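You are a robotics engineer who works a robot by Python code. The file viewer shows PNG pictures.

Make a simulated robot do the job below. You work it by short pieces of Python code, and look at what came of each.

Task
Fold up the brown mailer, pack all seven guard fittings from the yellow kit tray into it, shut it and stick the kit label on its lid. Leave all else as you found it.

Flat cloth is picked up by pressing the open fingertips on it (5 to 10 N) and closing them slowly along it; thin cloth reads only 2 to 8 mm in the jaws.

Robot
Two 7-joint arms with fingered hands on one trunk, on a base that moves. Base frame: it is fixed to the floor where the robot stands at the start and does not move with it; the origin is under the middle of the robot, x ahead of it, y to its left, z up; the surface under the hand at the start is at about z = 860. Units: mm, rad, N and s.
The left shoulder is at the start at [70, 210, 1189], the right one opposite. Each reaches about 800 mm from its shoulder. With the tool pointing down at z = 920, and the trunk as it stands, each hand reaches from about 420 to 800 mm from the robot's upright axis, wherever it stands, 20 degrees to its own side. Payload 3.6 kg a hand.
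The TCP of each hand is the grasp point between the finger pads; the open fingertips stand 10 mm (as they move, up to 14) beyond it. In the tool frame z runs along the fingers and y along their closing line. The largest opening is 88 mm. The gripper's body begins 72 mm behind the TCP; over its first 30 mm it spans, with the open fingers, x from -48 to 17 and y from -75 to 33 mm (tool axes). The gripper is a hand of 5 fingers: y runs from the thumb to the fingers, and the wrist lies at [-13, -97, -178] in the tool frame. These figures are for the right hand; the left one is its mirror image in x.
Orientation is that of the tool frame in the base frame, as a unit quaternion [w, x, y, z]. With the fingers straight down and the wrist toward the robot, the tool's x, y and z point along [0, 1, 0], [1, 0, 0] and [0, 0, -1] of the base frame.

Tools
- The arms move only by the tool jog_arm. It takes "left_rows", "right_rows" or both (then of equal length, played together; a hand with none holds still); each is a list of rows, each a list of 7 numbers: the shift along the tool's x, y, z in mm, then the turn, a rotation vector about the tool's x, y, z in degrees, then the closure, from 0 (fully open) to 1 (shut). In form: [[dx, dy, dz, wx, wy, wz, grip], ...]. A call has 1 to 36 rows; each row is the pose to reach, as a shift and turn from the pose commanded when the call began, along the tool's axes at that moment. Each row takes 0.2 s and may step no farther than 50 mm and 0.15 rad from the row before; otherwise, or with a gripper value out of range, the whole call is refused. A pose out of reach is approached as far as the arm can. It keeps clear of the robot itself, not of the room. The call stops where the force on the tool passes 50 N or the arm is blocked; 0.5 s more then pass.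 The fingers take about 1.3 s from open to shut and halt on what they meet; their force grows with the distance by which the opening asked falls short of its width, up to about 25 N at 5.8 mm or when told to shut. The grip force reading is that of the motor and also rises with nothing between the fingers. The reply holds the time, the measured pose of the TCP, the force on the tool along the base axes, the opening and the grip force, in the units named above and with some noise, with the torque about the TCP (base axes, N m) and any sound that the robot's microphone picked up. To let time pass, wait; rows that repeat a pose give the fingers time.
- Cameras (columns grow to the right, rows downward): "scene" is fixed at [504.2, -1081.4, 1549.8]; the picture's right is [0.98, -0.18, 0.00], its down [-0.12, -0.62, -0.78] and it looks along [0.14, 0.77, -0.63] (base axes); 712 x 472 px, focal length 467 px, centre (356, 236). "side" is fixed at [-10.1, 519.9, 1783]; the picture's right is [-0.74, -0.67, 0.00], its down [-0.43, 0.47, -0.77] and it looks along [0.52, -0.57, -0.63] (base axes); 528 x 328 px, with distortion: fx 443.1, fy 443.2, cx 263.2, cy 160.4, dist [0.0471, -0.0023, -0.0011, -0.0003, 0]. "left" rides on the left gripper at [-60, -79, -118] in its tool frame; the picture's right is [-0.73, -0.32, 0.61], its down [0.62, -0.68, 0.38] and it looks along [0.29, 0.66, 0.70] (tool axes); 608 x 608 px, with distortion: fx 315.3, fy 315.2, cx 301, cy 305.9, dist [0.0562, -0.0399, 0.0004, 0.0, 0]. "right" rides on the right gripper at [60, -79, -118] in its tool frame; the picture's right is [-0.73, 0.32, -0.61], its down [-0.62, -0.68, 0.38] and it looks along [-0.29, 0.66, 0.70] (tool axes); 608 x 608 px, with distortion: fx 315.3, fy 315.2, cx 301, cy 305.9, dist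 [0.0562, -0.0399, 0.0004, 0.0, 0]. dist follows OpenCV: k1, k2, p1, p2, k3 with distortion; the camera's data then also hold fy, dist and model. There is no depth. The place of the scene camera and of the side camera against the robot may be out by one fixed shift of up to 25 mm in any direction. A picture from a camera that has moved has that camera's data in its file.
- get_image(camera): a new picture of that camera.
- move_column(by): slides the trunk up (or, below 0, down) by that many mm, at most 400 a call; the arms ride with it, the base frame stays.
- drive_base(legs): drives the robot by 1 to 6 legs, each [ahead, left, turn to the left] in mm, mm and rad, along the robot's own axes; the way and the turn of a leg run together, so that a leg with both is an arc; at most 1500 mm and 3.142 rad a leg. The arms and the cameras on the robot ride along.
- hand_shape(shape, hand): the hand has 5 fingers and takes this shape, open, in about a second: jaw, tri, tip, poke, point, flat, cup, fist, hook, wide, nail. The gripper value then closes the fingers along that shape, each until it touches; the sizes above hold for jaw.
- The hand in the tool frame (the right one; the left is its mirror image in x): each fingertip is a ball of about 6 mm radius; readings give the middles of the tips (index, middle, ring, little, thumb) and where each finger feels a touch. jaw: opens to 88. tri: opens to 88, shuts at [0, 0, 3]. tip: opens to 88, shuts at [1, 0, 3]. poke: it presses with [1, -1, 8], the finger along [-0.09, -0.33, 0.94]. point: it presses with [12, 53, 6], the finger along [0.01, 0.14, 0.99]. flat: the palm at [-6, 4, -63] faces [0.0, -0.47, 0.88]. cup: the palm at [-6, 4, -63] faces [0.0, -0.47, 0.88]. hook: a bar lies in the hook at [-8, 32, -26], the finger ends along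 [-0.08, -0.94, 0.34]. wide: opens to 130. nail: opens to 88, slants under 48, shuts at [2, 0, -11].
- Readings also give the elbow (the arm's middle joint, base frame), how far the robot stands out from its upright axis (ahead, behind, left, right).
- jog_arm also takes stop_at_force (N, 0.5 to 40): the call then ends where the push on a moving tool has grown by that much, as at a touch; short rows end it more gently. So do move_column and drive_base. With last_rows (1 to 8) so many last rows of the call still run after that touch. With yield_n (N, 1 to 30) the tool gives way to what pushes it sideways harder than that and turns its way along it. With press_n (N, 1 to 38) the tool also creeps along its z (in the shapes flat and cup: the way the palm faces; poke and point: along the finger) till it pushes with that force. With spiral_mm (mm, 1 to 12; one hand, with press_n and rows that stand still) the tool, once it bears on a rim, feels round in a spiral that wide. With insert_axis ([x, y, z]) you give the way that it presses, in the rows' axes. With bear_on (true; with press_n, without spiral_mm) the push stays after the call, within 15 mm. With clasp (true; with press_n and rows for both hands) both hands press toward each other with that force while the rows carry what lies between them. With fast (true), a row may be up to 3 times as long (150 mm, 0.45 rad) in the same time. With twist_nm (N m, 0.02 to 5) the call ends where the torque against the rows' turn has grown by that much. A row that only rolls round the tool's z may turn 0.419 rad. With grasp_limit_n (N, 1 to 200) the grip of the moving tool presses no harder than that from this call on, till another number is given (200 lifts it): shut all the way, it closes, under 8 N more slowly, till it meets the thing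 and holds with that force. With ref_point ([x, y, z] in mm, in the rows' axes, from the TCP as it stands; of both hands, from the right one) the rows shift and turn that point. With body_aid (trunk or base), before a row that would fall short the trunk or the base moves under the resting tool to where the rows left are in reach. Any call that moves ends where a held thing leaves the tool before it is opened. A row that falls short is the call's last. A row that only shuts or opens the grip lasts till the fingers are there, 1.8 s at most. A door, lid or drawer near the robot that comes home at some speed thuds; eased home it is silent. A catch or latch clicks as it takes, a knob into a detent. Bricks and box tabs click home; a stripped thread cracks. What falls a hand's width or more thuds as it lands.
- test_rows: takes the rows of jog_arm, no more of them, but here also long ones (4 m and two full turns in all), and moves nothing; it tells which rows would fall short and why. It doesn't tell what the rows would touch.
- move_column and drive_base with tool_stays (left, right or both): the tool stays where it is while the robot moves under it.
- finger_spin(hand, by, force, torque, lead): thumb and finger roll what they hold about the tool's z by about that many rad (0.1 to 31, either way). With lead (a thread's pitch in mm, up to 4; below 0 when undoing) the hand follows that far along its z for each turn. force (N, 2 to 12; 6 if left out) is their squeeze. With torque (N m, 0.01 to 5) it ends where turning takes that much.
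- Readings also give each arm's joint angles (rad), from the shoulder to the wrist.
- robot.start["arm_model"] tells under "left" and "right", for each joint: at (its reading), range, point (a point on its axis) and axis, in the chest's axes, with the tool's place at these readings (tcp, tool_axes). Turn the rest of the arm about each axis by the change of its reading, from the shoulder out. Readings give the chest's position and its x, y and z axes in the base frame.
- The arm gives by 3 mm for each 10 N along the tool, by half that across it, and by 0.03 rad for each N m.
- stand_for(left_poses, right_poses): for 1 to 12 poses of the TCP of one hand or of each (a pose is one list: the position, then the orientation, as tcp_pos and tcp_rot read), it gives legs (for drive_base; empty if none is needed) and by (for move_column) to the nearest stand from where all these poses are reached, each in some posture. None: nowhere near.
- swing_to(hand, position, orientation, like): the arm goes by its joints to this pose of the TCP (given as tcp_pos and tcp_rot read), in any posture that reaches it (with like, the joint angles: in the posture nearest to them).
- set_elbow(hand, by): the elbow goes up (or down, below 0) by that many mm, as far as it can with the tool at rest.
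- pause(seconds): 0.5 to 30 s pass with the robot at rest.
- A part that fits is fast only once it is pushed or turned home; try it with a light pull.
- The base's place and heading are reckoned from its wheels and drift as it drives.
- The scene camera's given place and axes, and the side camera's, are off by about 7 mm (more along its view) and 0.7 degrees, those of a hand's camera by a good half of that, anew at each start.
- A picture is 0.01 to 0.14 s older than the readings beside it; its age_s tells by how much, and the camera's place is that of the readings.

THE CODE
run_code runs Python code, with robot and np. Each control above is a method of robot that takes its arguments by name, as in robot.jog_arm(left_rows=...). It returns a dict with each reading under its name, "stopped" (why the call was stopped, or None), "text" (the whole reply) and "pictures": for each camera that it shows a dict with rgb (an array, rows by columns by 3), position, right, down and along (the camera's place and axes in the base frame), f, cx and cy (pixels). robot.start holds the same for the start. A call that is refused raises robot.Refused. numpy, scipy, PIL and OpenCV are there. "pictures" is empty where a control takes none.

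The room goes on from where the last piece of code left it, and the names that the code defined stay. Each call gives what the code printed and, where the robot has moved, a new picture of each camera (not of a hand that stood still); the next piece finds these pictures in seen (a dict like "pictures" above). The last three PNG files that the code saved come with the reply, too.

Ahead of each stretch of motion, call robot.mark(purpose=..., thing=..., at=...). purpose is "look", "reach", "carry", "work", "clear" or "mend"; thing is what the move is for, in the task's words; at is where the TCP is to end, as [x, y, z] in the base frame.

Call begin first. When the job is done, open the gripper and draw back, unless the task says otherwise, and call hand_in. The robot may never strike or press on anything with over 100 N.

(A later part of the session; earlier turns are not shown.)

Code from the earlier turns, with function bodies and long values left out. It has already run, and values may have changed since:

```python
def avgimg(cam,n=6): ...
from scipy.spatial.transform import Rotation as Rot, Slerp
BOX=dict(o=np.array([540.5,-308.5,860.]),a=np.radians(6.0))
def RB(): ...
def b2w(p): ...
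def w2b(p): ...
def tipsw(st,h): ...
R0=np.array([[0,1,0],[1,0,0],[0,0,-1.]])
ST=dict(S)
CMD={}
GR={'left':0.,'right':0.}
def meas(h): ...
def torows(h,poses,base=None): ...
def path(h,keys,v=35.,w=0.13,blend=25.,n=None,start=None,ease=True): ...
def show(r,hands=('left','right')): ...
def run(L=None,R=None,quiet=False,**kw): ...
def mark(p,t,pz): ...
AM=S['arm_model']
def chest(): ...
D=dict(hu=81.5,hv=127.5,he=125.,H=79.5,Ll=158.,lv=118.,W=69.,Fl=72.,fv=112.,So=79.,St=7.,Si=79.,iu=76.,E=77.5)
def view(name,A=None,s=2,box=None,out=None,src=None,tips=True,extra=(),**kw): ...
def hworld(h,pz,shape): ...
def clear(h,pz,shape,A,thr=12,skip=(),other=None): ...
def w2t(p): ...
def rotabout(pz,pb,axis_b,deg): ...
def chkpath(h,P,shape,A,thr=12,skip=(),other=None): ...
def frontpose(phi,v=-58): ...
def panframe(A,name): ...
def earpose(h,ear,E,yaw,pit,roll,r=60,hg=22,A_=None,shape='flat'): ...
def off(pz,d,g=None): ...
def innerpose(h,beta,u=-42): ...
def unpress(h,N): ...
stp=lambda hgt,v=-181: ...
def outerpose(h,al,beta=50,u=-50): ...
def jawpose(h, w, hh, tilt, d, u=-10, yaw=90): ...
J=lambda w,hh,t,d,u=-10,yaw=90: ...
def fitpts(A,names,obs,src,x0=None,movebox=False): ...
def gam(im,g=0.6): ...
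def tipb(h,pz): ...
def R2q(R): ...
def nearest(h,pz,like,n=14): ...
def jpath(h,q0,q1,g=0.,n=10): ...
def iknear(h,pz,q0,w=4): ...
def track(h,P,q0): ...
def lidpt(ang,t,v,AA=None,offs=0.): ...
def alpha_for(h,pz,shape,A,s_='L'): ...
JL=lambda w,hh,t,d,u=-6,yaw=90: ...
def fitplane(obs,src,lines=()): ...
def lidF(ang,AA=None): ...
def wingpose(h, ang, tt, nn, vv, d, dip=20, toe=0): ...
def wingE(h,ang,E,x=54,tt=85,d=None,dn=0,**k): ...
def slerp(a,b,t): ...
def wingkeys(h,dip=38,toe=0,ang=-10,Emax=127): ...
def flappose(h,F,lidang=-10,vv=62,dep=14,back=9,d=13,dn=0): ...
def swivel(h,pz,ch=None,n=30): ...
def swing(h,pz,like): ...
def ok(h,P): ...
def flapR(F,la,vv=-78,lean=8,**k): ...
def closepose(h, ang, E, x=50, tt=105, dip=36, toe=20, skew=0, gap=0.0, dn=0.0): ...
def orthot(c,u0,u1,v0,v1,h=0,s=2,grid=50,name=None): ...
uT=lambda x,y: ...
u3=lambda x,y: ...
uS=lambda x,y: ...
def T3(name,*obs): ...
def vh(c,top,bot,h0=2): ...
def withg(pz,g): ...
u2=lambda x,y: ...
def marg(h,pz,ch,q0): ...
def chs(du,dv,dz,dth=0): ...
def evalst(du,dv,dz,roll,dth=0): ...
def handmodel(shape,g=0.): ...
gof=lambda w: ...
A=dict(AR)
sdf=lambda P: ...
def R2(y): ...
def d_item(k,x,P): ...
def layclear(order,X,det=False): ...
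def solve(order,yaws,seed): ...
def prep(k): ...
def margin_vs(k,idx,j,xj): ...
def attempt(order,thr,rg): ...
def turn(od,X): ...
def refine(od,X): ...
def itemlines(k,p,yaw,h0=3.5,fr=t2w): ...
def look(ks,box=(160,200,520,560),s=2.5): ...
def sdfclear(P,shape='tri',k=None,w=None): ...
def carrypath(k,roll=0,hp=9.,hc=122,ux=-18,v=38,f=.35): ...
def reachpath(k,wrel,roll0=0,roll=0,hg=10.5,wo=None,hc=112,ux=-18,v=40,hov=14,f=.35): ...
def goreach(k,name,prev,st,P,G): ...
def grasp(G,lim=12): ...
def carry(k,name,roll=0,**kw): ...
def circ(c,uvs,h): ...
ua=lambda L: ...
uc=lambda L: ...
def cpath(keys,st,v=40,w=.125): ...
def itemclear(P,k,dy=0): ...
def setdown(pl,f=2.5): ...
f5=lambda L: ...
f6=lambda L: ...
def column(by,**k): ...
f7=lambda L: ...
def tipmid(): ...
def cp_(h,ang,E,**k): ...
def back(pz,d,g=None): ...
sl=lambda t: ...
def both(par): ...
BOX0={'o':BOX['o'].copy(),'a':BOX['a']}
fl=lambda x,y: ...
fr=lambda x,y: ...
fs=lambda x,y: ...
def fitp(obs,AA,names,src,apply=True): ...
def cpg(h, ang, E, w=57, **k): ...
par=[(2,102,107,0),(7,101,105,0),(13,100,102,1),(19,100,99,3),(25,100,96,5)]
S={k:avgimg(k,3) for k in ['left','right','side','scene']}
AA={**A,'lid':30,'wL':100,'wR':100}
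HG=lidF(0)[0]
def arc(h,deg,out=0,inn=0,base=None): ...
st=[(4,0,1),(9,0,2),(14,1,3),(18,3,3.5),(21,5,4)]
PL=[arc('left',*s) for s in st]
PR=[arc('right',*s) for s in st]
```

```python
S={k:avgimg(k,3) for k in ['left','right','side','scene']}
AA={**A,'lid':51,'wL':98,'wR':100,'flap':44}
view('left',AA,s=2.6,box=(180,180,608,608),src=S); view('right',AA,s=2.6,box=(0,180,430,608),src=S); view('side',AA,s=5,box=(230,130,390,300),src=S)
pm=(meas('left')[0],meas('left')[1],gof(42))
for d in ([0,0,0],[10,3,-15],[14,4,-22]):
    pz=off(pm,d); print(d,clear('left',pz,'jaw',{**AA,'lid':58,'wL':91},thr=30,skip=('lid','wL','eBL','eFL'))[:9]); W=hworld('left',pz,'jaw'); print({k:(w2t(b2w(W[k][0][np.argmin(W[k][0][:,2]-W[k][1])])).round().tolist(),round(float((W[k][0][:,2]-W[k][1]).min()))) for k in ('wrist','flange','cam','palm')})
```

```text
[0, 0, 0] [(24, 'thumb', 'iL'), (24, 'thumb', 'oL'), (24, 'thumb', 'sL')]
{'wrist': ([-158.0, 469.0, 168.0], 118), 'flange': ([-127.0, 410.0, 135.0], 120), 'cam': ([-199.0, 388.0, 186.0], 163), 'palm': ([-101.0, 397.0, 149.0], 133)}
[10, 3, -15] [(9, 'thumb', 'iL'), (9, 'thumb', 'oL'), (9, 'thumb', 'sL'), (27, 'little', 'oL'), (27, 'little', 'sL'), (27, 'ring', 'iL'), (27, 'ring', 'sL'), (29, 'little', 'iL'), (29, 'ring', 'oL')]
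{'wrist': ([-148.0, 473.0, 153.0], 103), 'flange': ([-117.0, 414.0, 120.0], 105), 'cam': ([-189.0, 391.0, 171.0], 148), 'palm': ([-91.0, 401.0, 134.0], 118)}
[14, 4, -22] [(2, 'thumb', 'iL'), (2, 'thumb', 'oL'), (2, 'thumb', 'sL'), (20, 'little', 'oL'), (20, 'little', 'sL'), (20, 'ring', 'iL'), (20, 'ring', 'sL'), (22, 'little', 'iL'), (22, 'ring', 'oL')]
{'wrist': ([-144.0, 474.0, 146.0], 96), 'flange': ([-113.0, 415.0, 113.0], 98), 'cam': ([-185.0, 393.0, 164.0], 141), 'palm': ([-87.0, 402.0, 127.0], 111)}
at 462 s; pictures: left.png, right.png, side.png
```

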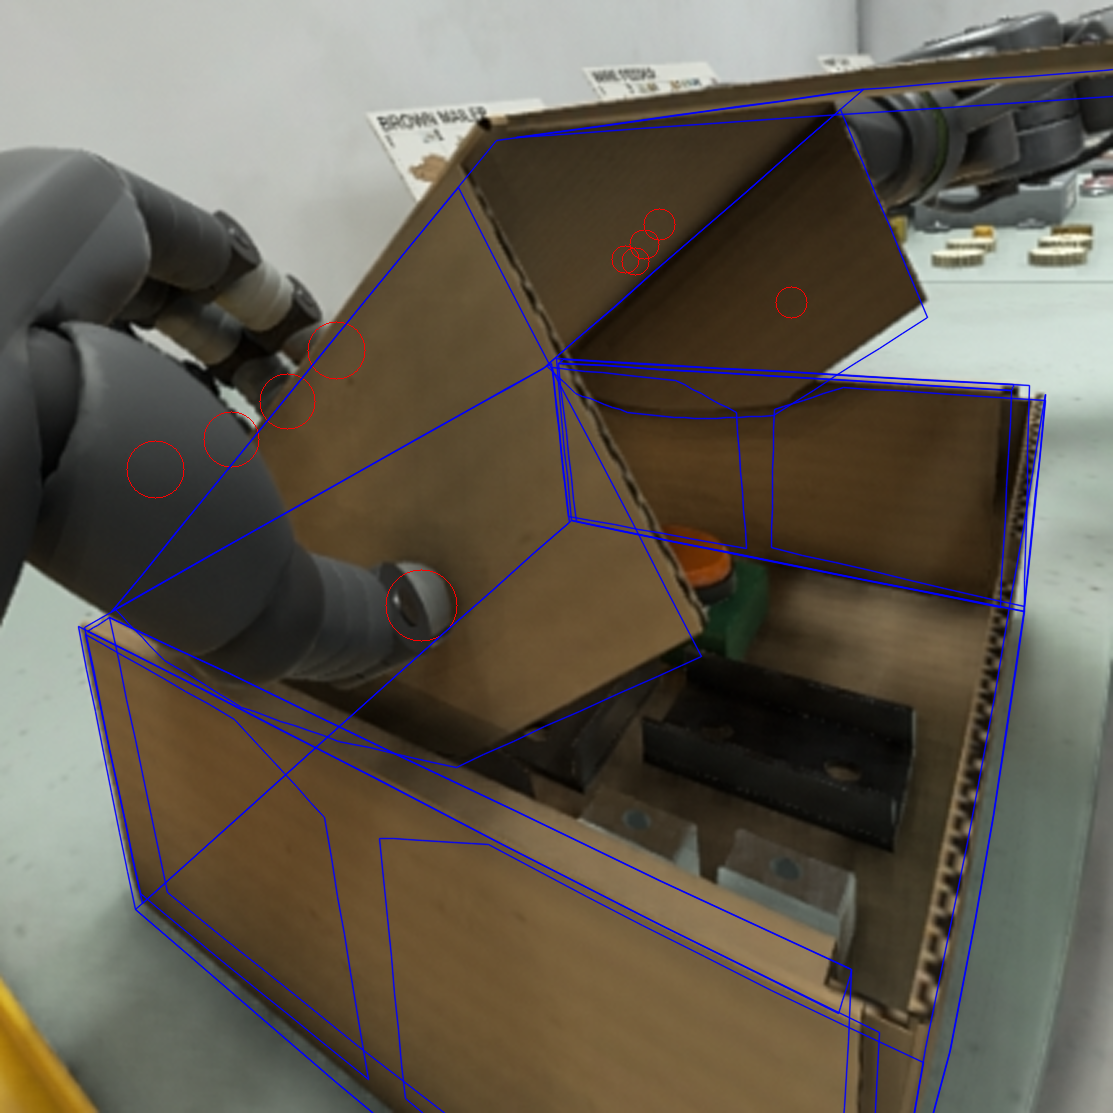

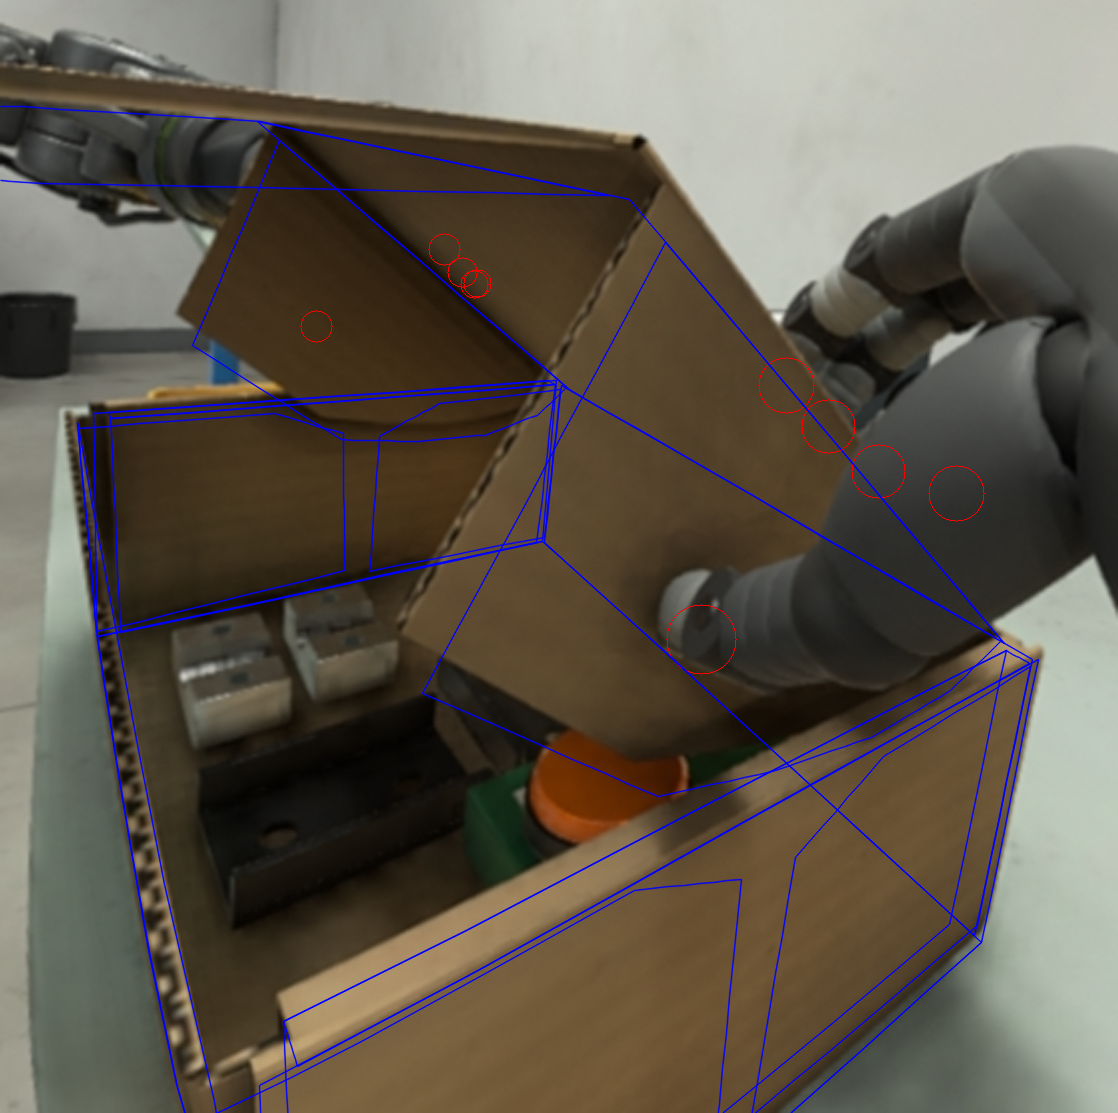

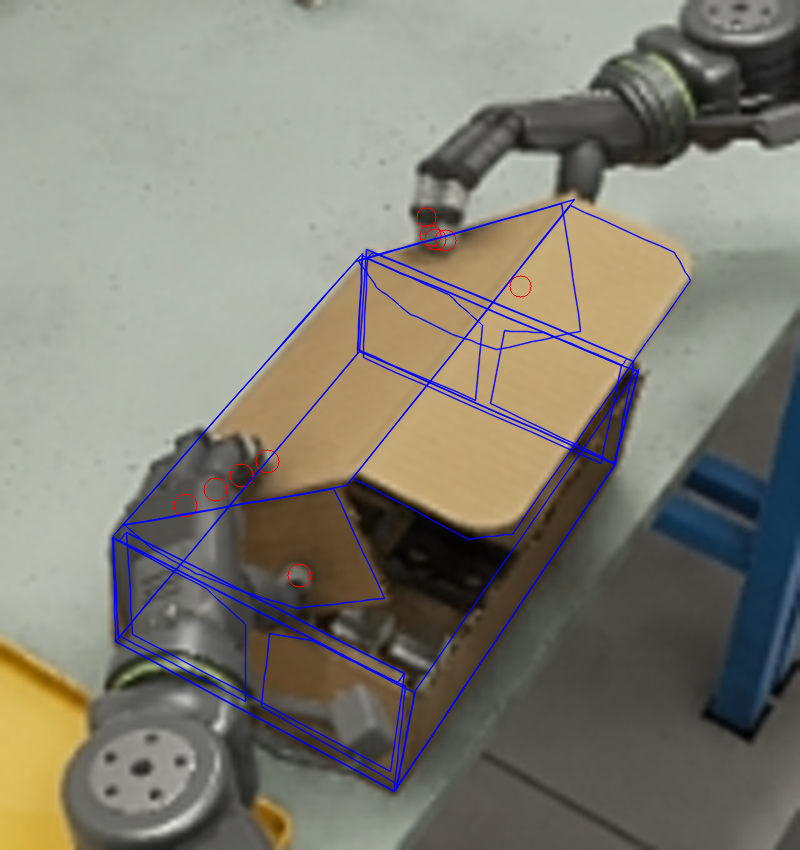

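```python
C=(CMD['left'][0],CMD['left'][1],GR['left'])
P=[off(C,np.array([16,3,-19])*t) for t in (.25,.55,.85,1)]
mark('work','hold the brown mailer',P[-1]); r=run(L=P,stop_at_force=9)
C=(CMD['left'][0],CMD['left'][1],GR['left']); ax=C[1].T@[0,0,-1.]
r=run(L=[C]*5,press_n=12,bear_on=True,insert_axis=[float(x) for x in ax],quiet=True); show(r); print(w2b(tipsw(ST,'left')).round(1).tolist())
```

```text
t 463.9 stopped: None
left tcp [ 16.78 113.99 108.8 ] err [-0.62  3.52  1.02] 0.5 F [-0.1   0.02  6.3 ] w 42.4 gf 0.5 elb [-300.  426.  232.] q [ 0.04  0.87 -0.52  1.76  2.48 -0.58 -1.2 ]
  > left_touch: [[-4.7, 24.1, 4.8], [8.1, 23.7, 4.8], [22.2, 22.7, 2.1], -, [-1.8, -25.1, 6.9]]
  > right_touch: [-, -, [-24.2, 16.5, 3.3], -, [1.9, -25.6, 5.8]]
  > left joints allow a turn about the tool's z of: [1.92, -0.873]
t 465.3 stopped: None
left tcp [ 16.47 113.94 107.4 ] err [0. 0. 0.] 0.0 F [0.84 1.38 8.7 ] w 42.8 gf 0.5 elb [-300.  427.  229.] q [ 0.04  0.87 -0.51  1.75  2.48 -0.59 -1.21]
right tcp [   0.83 -107.62  130.2 ] err [-0.57 -0.15  3.42] 0.2 F [-0.87 -0.36  1.  ] w 41.3 gf 0.3 elb [-304. -444.  236.] q [ 0.23  0.88 -0.73  1.82  2.44 -0.51 -1.11]
  > left_mean force: [0.25, 0.97, 7.41]
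  > left_still pressing with: 12
  > left_touch: [[-4.1, 25.4, 4.7], [9.2, 24.4, 4.8], [23.0, 23.3, 2.3], -, [1.4, -28.9, 8.9]]
  > right_mean force: [0.04, -0.68, -0.1]
  > right_touch: [-, -, -, -, [1.8, -25.5, 5.5]]
  > left joints allow a turn about the tool's z of: [1.571, -0.873]
[[33.4, 97.2, 125.7], [42.6, 104.5, 116.4], [51.6, 111.4, 109.2], [57.8, 128.3, 107.2], [-2.4, 123.2, 90.8]]
at 465 s; pictures: scene, left, side
```

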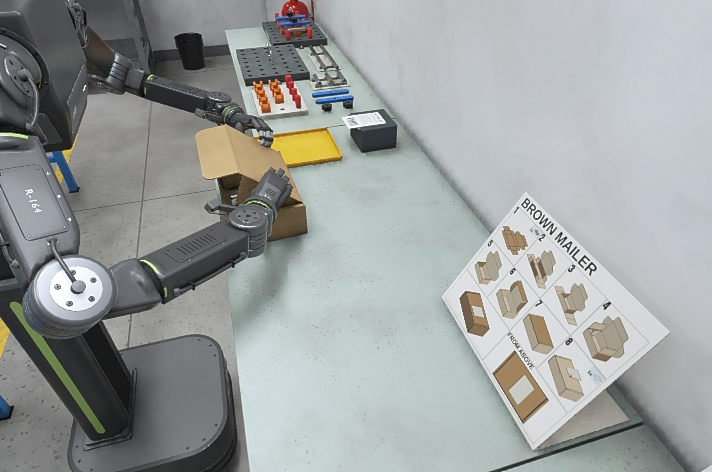

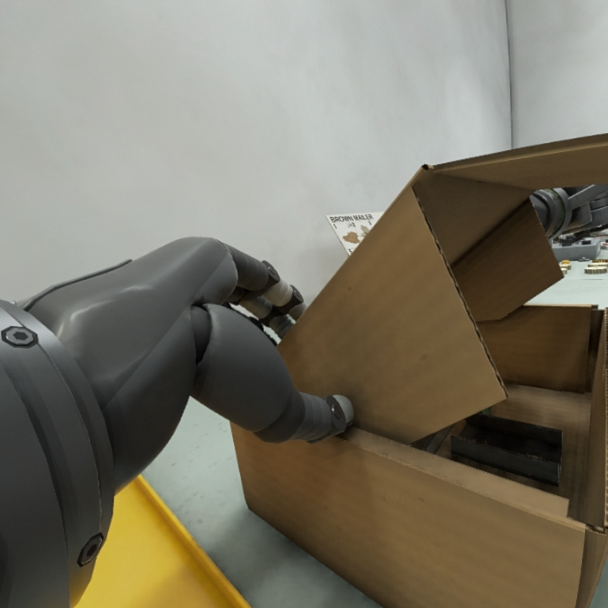

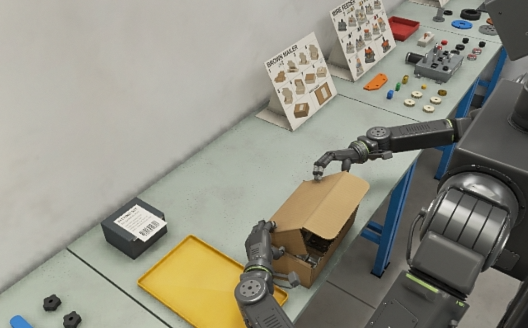

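```python
A.update(lid=54.,flap=44.,wL=91.,wR=92.)
def tuck(ang,F,tilt,yaw=0,roll=30,l=52,v=45,w=60,dn=0):
    o,T,N=lidF(ang); f=np.radians(F); e=T*np.cos(f)+N*np.sin(f); m=N*np.cos(f)-T*np.sin(f)
    th=o+T*D['Ll']+e*l-m*(7.1+dn)+np.array([0,v,0.]); d=w+12
    # tilt about the box's v axis, then roll about the closing line, then yaw
    R=Rot.from_euler('z',BOX['a']+np.radians(yaw)).as_matrix()@R0@Rot.from_euler('x',-tilt,degrees=True).as_matrix()@Rot.from_euler('y',roll,degrees=True).as_matrix()
    p=b2w(th)-R@[0,-d/2,2]
    tips=w2b(p+np.array([[5,d/2,3],[-9,d/2,3],[-23,d/2,0],[-36,d/2,-11]])@R.T); tuck.gap=(-((tips-o)@N)-7.1).round(1); tuck.t=((tips-o)@T).round(); tuck.th=th.round(1); tuck.tip=(o+T*D['Ll']+e*D['Fl']).round(1)
    return (p,R,gof(w))
q0=np.array(ST['right_joint angles']); ch=chest()
oth=hworld('left',(meas('left')[0],meas('left')[1],gof(43)),'jaw')
for yaw,roll in ((0,20),(0,35),(20,20),(20,35),(0,50),(35,10)):
    row=[]
    for ang,F,tl in ((54,44,20),(54,75,20),(54,103,26),(68,103,40),(90,85,40)):
        pz=tuck(ang,F,tl,yaw,roll); m,q=marg('right',pz,ch,q0); row.append((m,float(tuck.gap.min())))
    print(yaw,roll,row,q.round(2),swivel('right',tuck(54,75,20,yaw,roll),n=12)[:2])
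```

```text
0 20 [(0.12, 19.0), (0.19, 1.6), (0.26, 2.1), (0.4, 2.1), (0.59, -15.6)] [-0.19  0.25 -0.99  1.92  1.88  0.71 -1.58] [([-0.18, -0.02, -0.83, 2.32, 2.64, 1.2, -2.47], 0.19, 133), ([-0.25, -0.09, -0.79, 2.32, -0.5, -1.16, 0.58], 0.19, 138)]
0 35 [(0.0, 16.0), (0.03, -1.4), (0.19, -0.5), (0.41, -0.5), (0.61, -19.8)] [-0.14  0.38 -0.98  1.91  1.81  0.49 -1.21] [([-0.14, 0.17, -0.77, 2.34, -0.22, -1.0, 0.86], 0.17, 132)]
20 20 [(0.12, 19.2), (0.19, 1.8), (-4, 1.8), (0.37, 2.7), (0.56, -15.5)] [ 0.23  0.53 -1.34  1.96  2.13  0.66 -1.42] [([0.32, 0.39, -1.06, 2.33, -0.02, -1.19, 0.95], 0.19, 163)]
20 35 [(0.0, 17.5), (0.04, 0.1), (0.19, 1.0), (0.44, 0.7), (0.63, -19.7)] [ 0.21  0.57 -1.23  1.88  1.84  0.33 -0.95] [([0.49, 0.59, -1.19, 2.28, 0.11, -0.82, 1.26], 0.23, 205)]
0 50 [(0.13, 11.8), (0.22, -5.6), (0.32, -3.9), (0.49, -3.9), (0.7, -25.6)] [-0.12  0.42 -0.91  1.82  1.17  0.28 -0.36] [([0.87, 0.66, -1.75, 2.29, 2.62, 0.98, -0.84], 0.22, 267), ([0.01, 0.45, -0.87, 2.29, -0.13, -0.7, 1.28], 0.22, 152)]
35 10 [(0.14, 13.1), (0.2, -4.3), (0.27, -4.1), (0.36, -0.3), (0.54, -13.1)] [ 0.46  0.57 -1.55  1.97  2.23  0.67 -1.49] [([0.73, 0.48, -1.39, 2.31, 0.11, -1.16, 1.07], 0.2, 230), ([1.04, 0.5, -1.67, 2.31, 0.09, -1.13, 1.38], 0.2, 291)]
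at 465 s; pictures: none, as the robot has not moved
```

```python
cur=(CMD['right'][0],CMD['right'][1],GR['right'])
def tuckplan(yaw,roll,v=45,w=62,t0=14,l=52):
    kw=dict(yaw=yaw,roll=roll,v=v,w=w,l=l)
    H=tuck(54,44,t0,dn=14,**kw); sl=lambda t:cur[1]@Rot.from_rotvec(t*Rot.from_matrix(cur[1].T@H[1]).as_rotvec()).as_matrix()
    K=[off(cur,[4,-26,8],gof(66)),(b2w([14,-145,195]),sl(.25),gof(66)),(b2w([5,-55,222]),sl(.6),gof(w)),off(H,[14,-12,10]),H]
    Pa=path('right',K,v=36,w=.12,blend=30)
    Pb=[tuck(54,F,tl,**kw) for F,tl in ((44,t0),(52,t0+1),(60,t0+3),(68,t0+5),(76,t0+7),(84,t0+9),(92,t0+11),(98,t0+12),(103,t0+13))]
    Pc=[tuck(a,103,t0+13+(a-54),**kw) for a in (58,62,66,69)]
    return Pa,Pb,Pc
for yaw,roll,v in ((20,20,45),(20,30,50),(10,40,50),(0,50,50),(0,45,55),(30,25,50)):
    Pa,Pb,Pc=tuckplan(yaw,roll,v); Q=np.array(track('right',Pa+Pb+Pc,q0)); rg_=np.array(AM['right']['range']); m=np.minimum(Q-rg_[:,0],rg_[:,1]-Q)
    gaps=[]
    for F,tl in ((60,17),(76,21),(92,25),(103,27)): tuck(54,F,tl,yaw=yaw,roll=roll,v=v,w=62); gaps.append(float(tuck.gap.min()))
    print(yaw,roll,v,len(Pa),m.min(0).round(2),gaps,robot.test_rows(right_rows=torows('right',Pa+Pb+Pc))['text'][:230])
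```

```text
20 20 45 10 [1.35 0.78 1.31 0.12 0.39 0.   1.57] [8.0, 3.8, 2.9, 4.1] right hand would fall short: row 8, 9, 10, 11, 12, 13, 14, 15, 16, 17, 18, 19, 20 (row 8: joint 3, 5 at its end (1 is at the shoulder); short by 34.0 mm and 0.087 rad; another posture of the arm reaches the last pose; with body_ai
20 30 50 10 [0.86 0.41 0.   0.15 0.   0.   1.89] [7.0, 3.0, 2.5, 3.8] right hand would fall short: row 9, 10, 11, 12, 13, 14 (row 9: joint 3, 5 at its end (1 is at the shoulder); short by 22.0 mm and 0.035 rad; another posture of the arm reaches the last pose; with body_aid the robot looks for a pla
10 40 50 10 [0.95 0.44 0.   0.12 0.   0.   1.89] [4.8, 1.2, 1.1, 2.7] right hand would fall short: row 9, 10, 11, 12 (row 9: joint 3, 5 at its end (1 is at the shoulder); short by 9.0 mm and 0.017 rad; another posture of the arm reaches the last pose; with body_aid the robot looks for a place from w
0 50 50 10 [1.37 0.86 0.38 0.1  0.   0.15 1.89] [-0.0, -3.3, -3.0, -1.3] every row is in reach
right fingertips at the last pose, as now bent (base frame): [[398.0, -88.0, 998.0], [406.0, -96.0, 989.0], [411.0, -106.0, 980.0], [416.0, -122.0, 978.0], [361.0, -99.0, 958.0]]
0 45 55 10 [1.32 0.8  0.26 0.1  0.   0.07 1.89] [1.7, -1.7, -1.6, 0.0] right hand would fall short: row 9, 10, 11, 12 (row 9: joint 5 at its end (1 is at the shoulder); short by 25.0 mm and 0.052 rad; another posture of the arm reaches the last pose; with body_aid the robot looks for a place from whi
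30 25 50 10 [1.25 0.85 1.44 0.18 0.39 0.23 1.89] [4.8, 0.5, -0.3, 0.9] every row is in reach
right fingertips at the last pose, as now bent (base frame): [[387.0, -66.0, 997.0], [397.0, -74.0, 992.0], [406.0, -84.0, 986.0], [415.0, -99.0, 990.0], [360.0, -96.0, 958.0]]
at 465 s; pictures: scene, side
```

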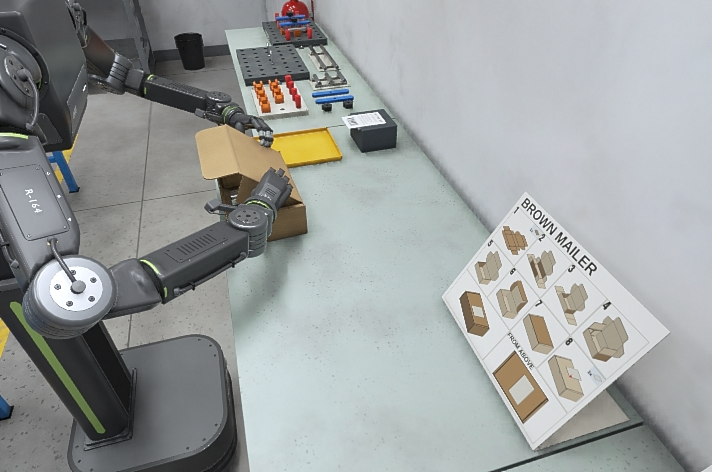

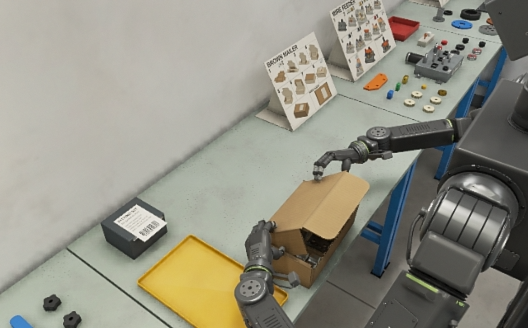

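```python
TK=dict(yaw=30,roll=25,v=44,w=62,l=52)
Pa,Pb,Pc=tuckplan(30,25,44,t0=15.5)
print(np.array(track('right',Pa+Pb+Pc,q0)).round(2)[::2])
chkpath('right',Pa,'jaw',A,thr=8,other=oth)
for pz,(a,F) in zip([Pb[0],Pb[4],Pb[-1],Pc[-1]],((54,44),(54,76),(54,103),(69,103))): print(clear('right',pz,'jaw',{**A,'lid':a,'flap':F},thr=10,other=oth)[:7])
good=ok('right',Pa+Pb+Pc); print(good)
```

```text
[[ 0.23  0.91 -0.7   1.81  2.47 -0.55 -1.11]
 [ 0.52  1.12 -0.93  2.01  2.27 -0.35 -0.68]
 [ 0.64  0.98 -0.97  2.18  1.17 -0.45  0.45]
 [ 0.6   0.74 -0.94  2.3   0.73 -0.82  0.8 ]
 [ 0.59  0.5  -1.04  2.35  0.47 -1.13  0.95]
 [ 0.55  0.48 -1.09  2.33  0.38 -1.11  0.95]
 [ 0.49  0.51 -1.1   2.31  0.31 -1.01  0.94]
 [ 0.44  0.53 -1.11  2.28  0.22 -0.89  0.92]
 [ 0.4   0.54 -1.1   2.24  0.16 -0.77  0.91]
 [ 0.38  0.55 -1.09  2.21  0.13 -0.7   0.9 ]
 [ 0.22  0.55 -1.05  2.16 -0.06 -0.48  0.89]
 [ 0.07  0.52 -0.96  2.07 -0.21 -0.25  0.87]]
[(1, 'thumb', 'flap')]
[(0, 'index', 'lid'), (0, 'thumb', 'flap'), (1, 'middle', 'lid'), (3, 'index', 'flap'), (4, 'ring', 'lid')]
[(-1, 'thumb', 'flap'), (0, 'index', 'lid'), (2, 'middle', 'lid'), (5, 'ring', 'lid'), (6, 'palm', 'flap'), (6, 'palm', 'lid')]
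[(-3, 'palm', 'flap'), (-3, 'palm', 'lid'), (-1, 'thumb', 'flap'), (3, 'index', 'lid'), (4, 'middle', 'lid'), (5, 'ring', 'lid'), (5, 'thumb', 'front')]
True
at 465 s; pictures: scene, side
```

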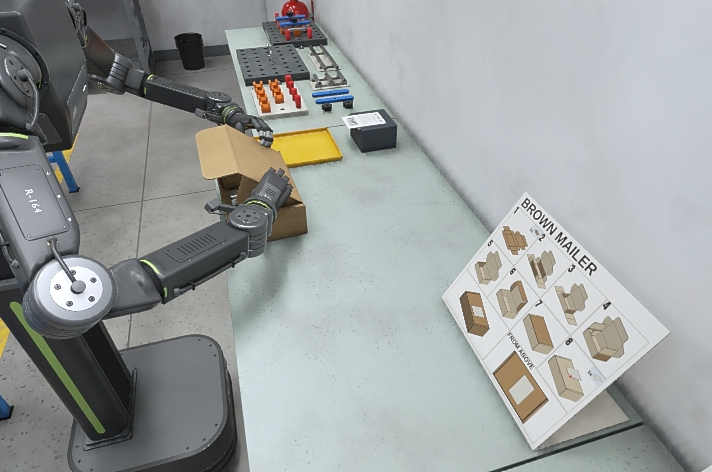

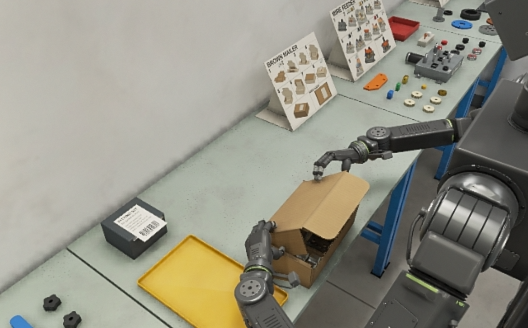

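```python
mark('reach','tuck flap of the brown mailer',Pa[-1]); r=run(R=Pa,quiet=True); show(r); print(w2b(tipsw(ST,'right')).round(1).tolist())
S={k:avgimg(k,3) for k in ['left','right','side','scene']}
view('left',A,s=2.6,box=(200,100,608,608),src=S); view('right',A,s=1.7,src=S); view('scene',A,s=6,box=(180,100,340,260),src=S);
```

```text
t 468.8 stopped: None
left tcp [ 17.37 115.71 104.7 ] err [ 0.91  1.78 -2.7 ] 0.3 F [ 0.02  1.32 12.  ] w 42.3 gf 0.1 elb [-300.  424.  229.] q [ 0.04  0.86 -0.52  1.74  2.48 -0.6  -1.21]
right tcp [-69.95  59.13 206.2 ] err [-1.85 -1.72  3.08] 0.4 F [0.62 0.1  0.  ] w 61.6 gf 0.0 elb [-174. -361.  242.] q [ 0.75  0.55 -1.25  2.38  0.38 -1.09  1.16]
  > left_still pressing with: 12
  > left_touch: [[-4.8, 25.7, 5.4], [9.2, 24.9, 5.4], [23.3, 23.6, 3.7], -, [0.9, -26.9, 7.9]]
  > right joints allow a turn about the tool's z of: [0.349, -0.873]
[[-41.8, 83.0, 214.9], [-34.7, 71.7, 209.2], [-26.2, 61.2, 207.4], [-20.5, 45.1, 211.8], [-101.4, 41.5, 193.9]]
at 469 s; pictures: scene, right, left, side, left.png, right.png, scene.png
```

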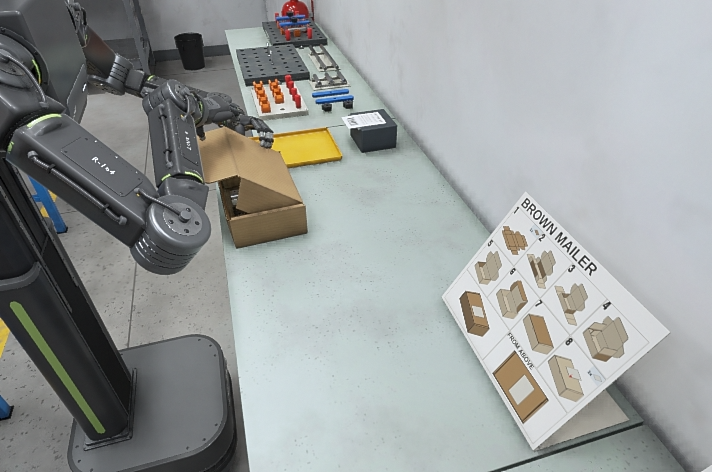

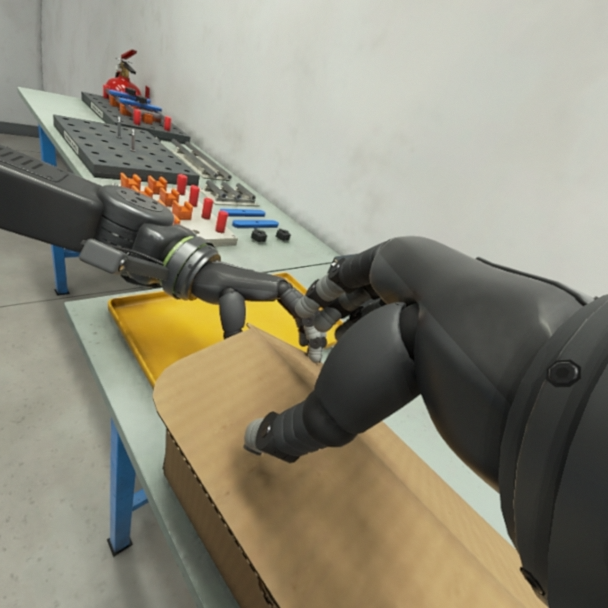

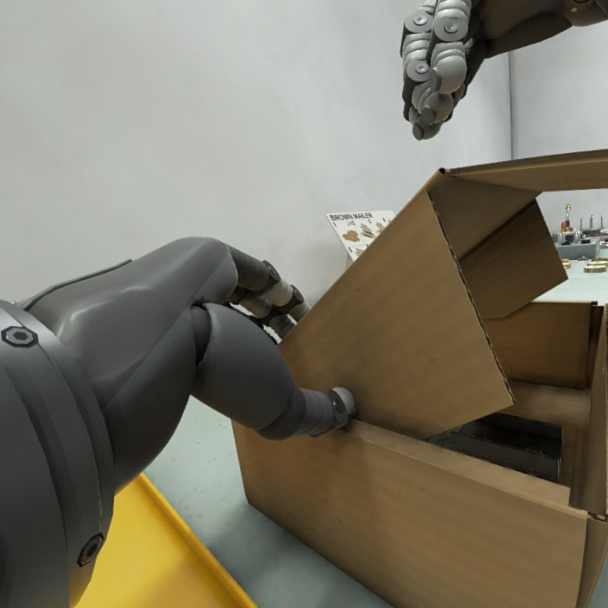

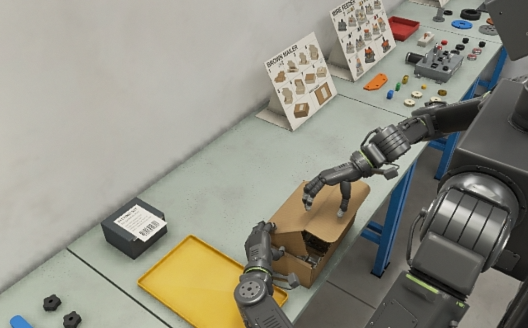

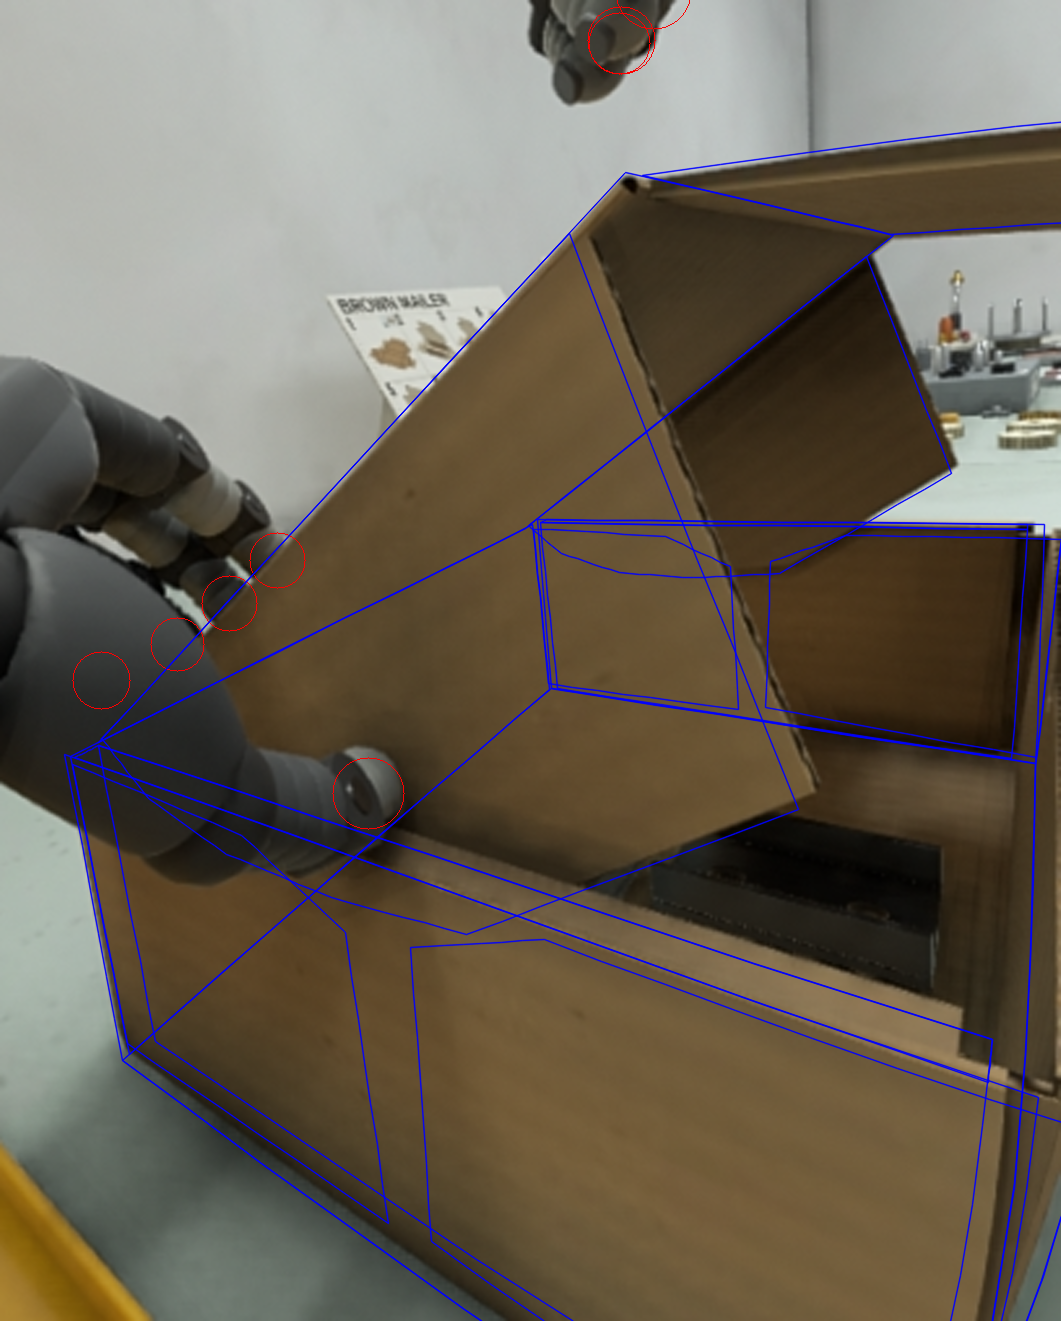

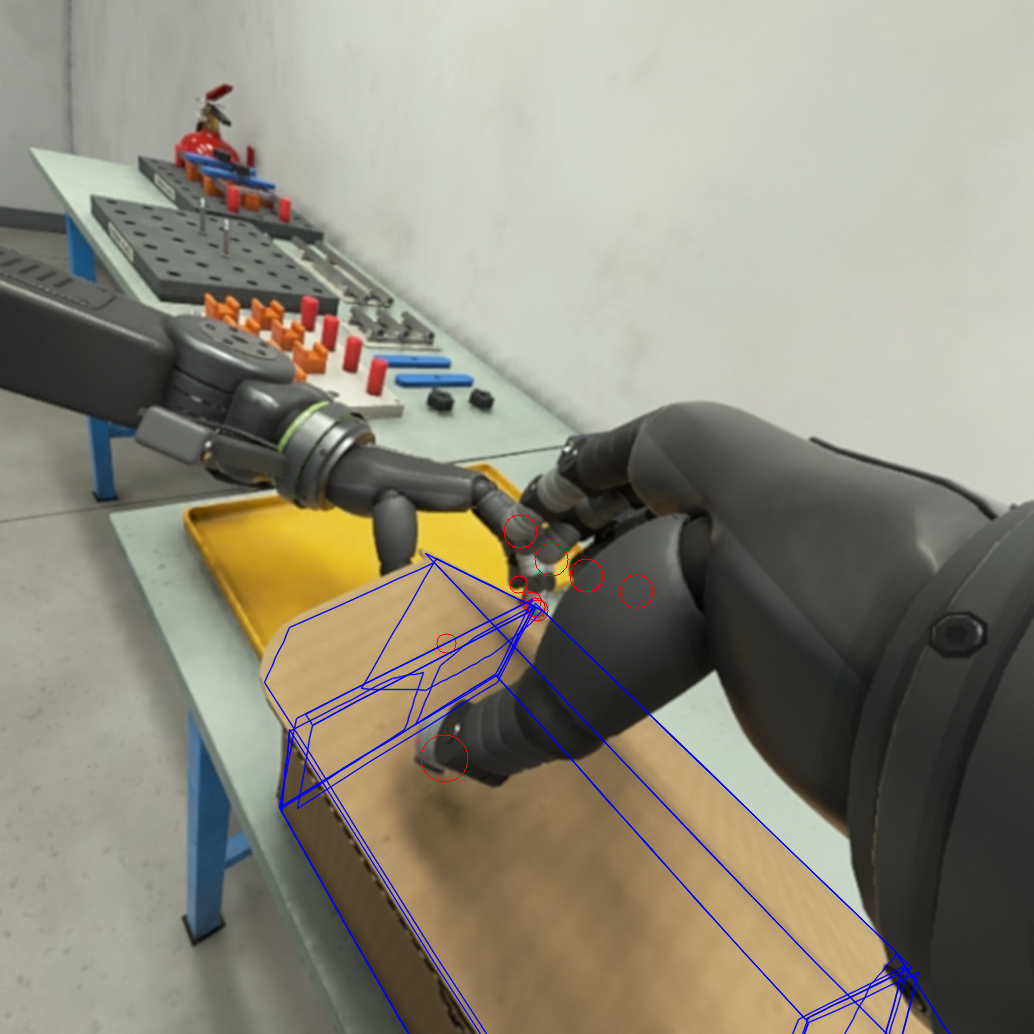

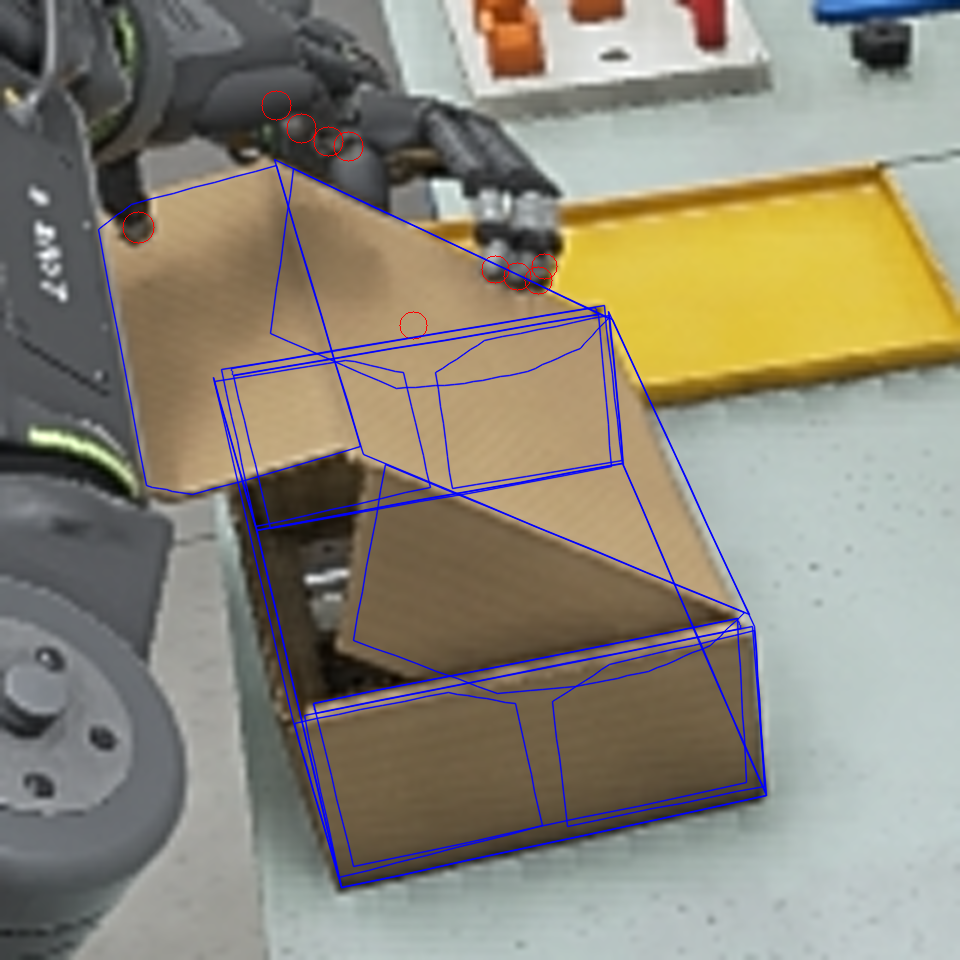

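```python
A.update(lid=53.,back=91.)
t0=16.5
Pb=[tuck(53,F,t0+dt,**TK) for F,dt in ((43,0),(52,1),(60,3),(68,5),(76,7),(84,9),(92,11),(98,12),(103,13))]; print(tuck.th,tuck.tip,tuck.gap)
if ok('right',Pb):
    mark('work','tuck flap of the brown mailer',Pb[-1]); r=run(R=Pb,stop_at_force=13,quiet=True); show(r); print(w2b(tipsw(ST,'right')).round(1).tolist())
S={k:avgimg(k,3) for k in ['left','right','side','scene']}; AA={**A,'flap':101}
view('left',AA,s=2.6,box=(200,100,608,608),src=S); view('right',AA,s=1.7,src=S); view('scene',AA,s=6,box=(180,100,340,260),src=S);
```

```text
[-76.1  44.  129.5] [-77.6   0.  107.9] [ 2.   3.   5.7 12.5]
t 472.0 stopped: None
left tcp [ 16.61 114.22 102.8 ] err [ 0.15  0.28 -4.6 ] 0.3 F [ 0.63  2.53 11.3 ] w 40.4 gf 0.6 elb [-300.  424.  229.] q [ 0.04  0.86 -0.52  1.74  2.48 -0.6  -1.21]
right tcp [-49.01  57.05 153.2 ] err [-0.47 -1.87  3.87] 0.2 F [-5.13 -0.36  1.4 ] w 63.3 gf 0.1 elb [-232. -375.  210.] q [ 0.51  0.61 -1.25  2.23 -0.01 -0.68  1.14]
  > left_still pressing with: 12
  > left_touch: [[-5.7, 22.9, 5.9], [7.9, 23.3, 6.6], [23.2, 23.7, 3.4], -, [0.0, -25.6, 7.1]]
  > right_touch: [-, -, -, -, [-2.1, -37.4, 6.3]]
  > right joints allow a turn about the tool's z of: [0.873, -3.84]
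[[-23.4, 79.2, 170.2], [-15.2, 68.6, 164.7], [-6.4, 58.2, 163.4], [-1.6, 41.7, 166.9], [-78.5, 42.1, 132.7]]
at 472 s; pictures: scene, right, side, left.png, right.png, scene.png
```

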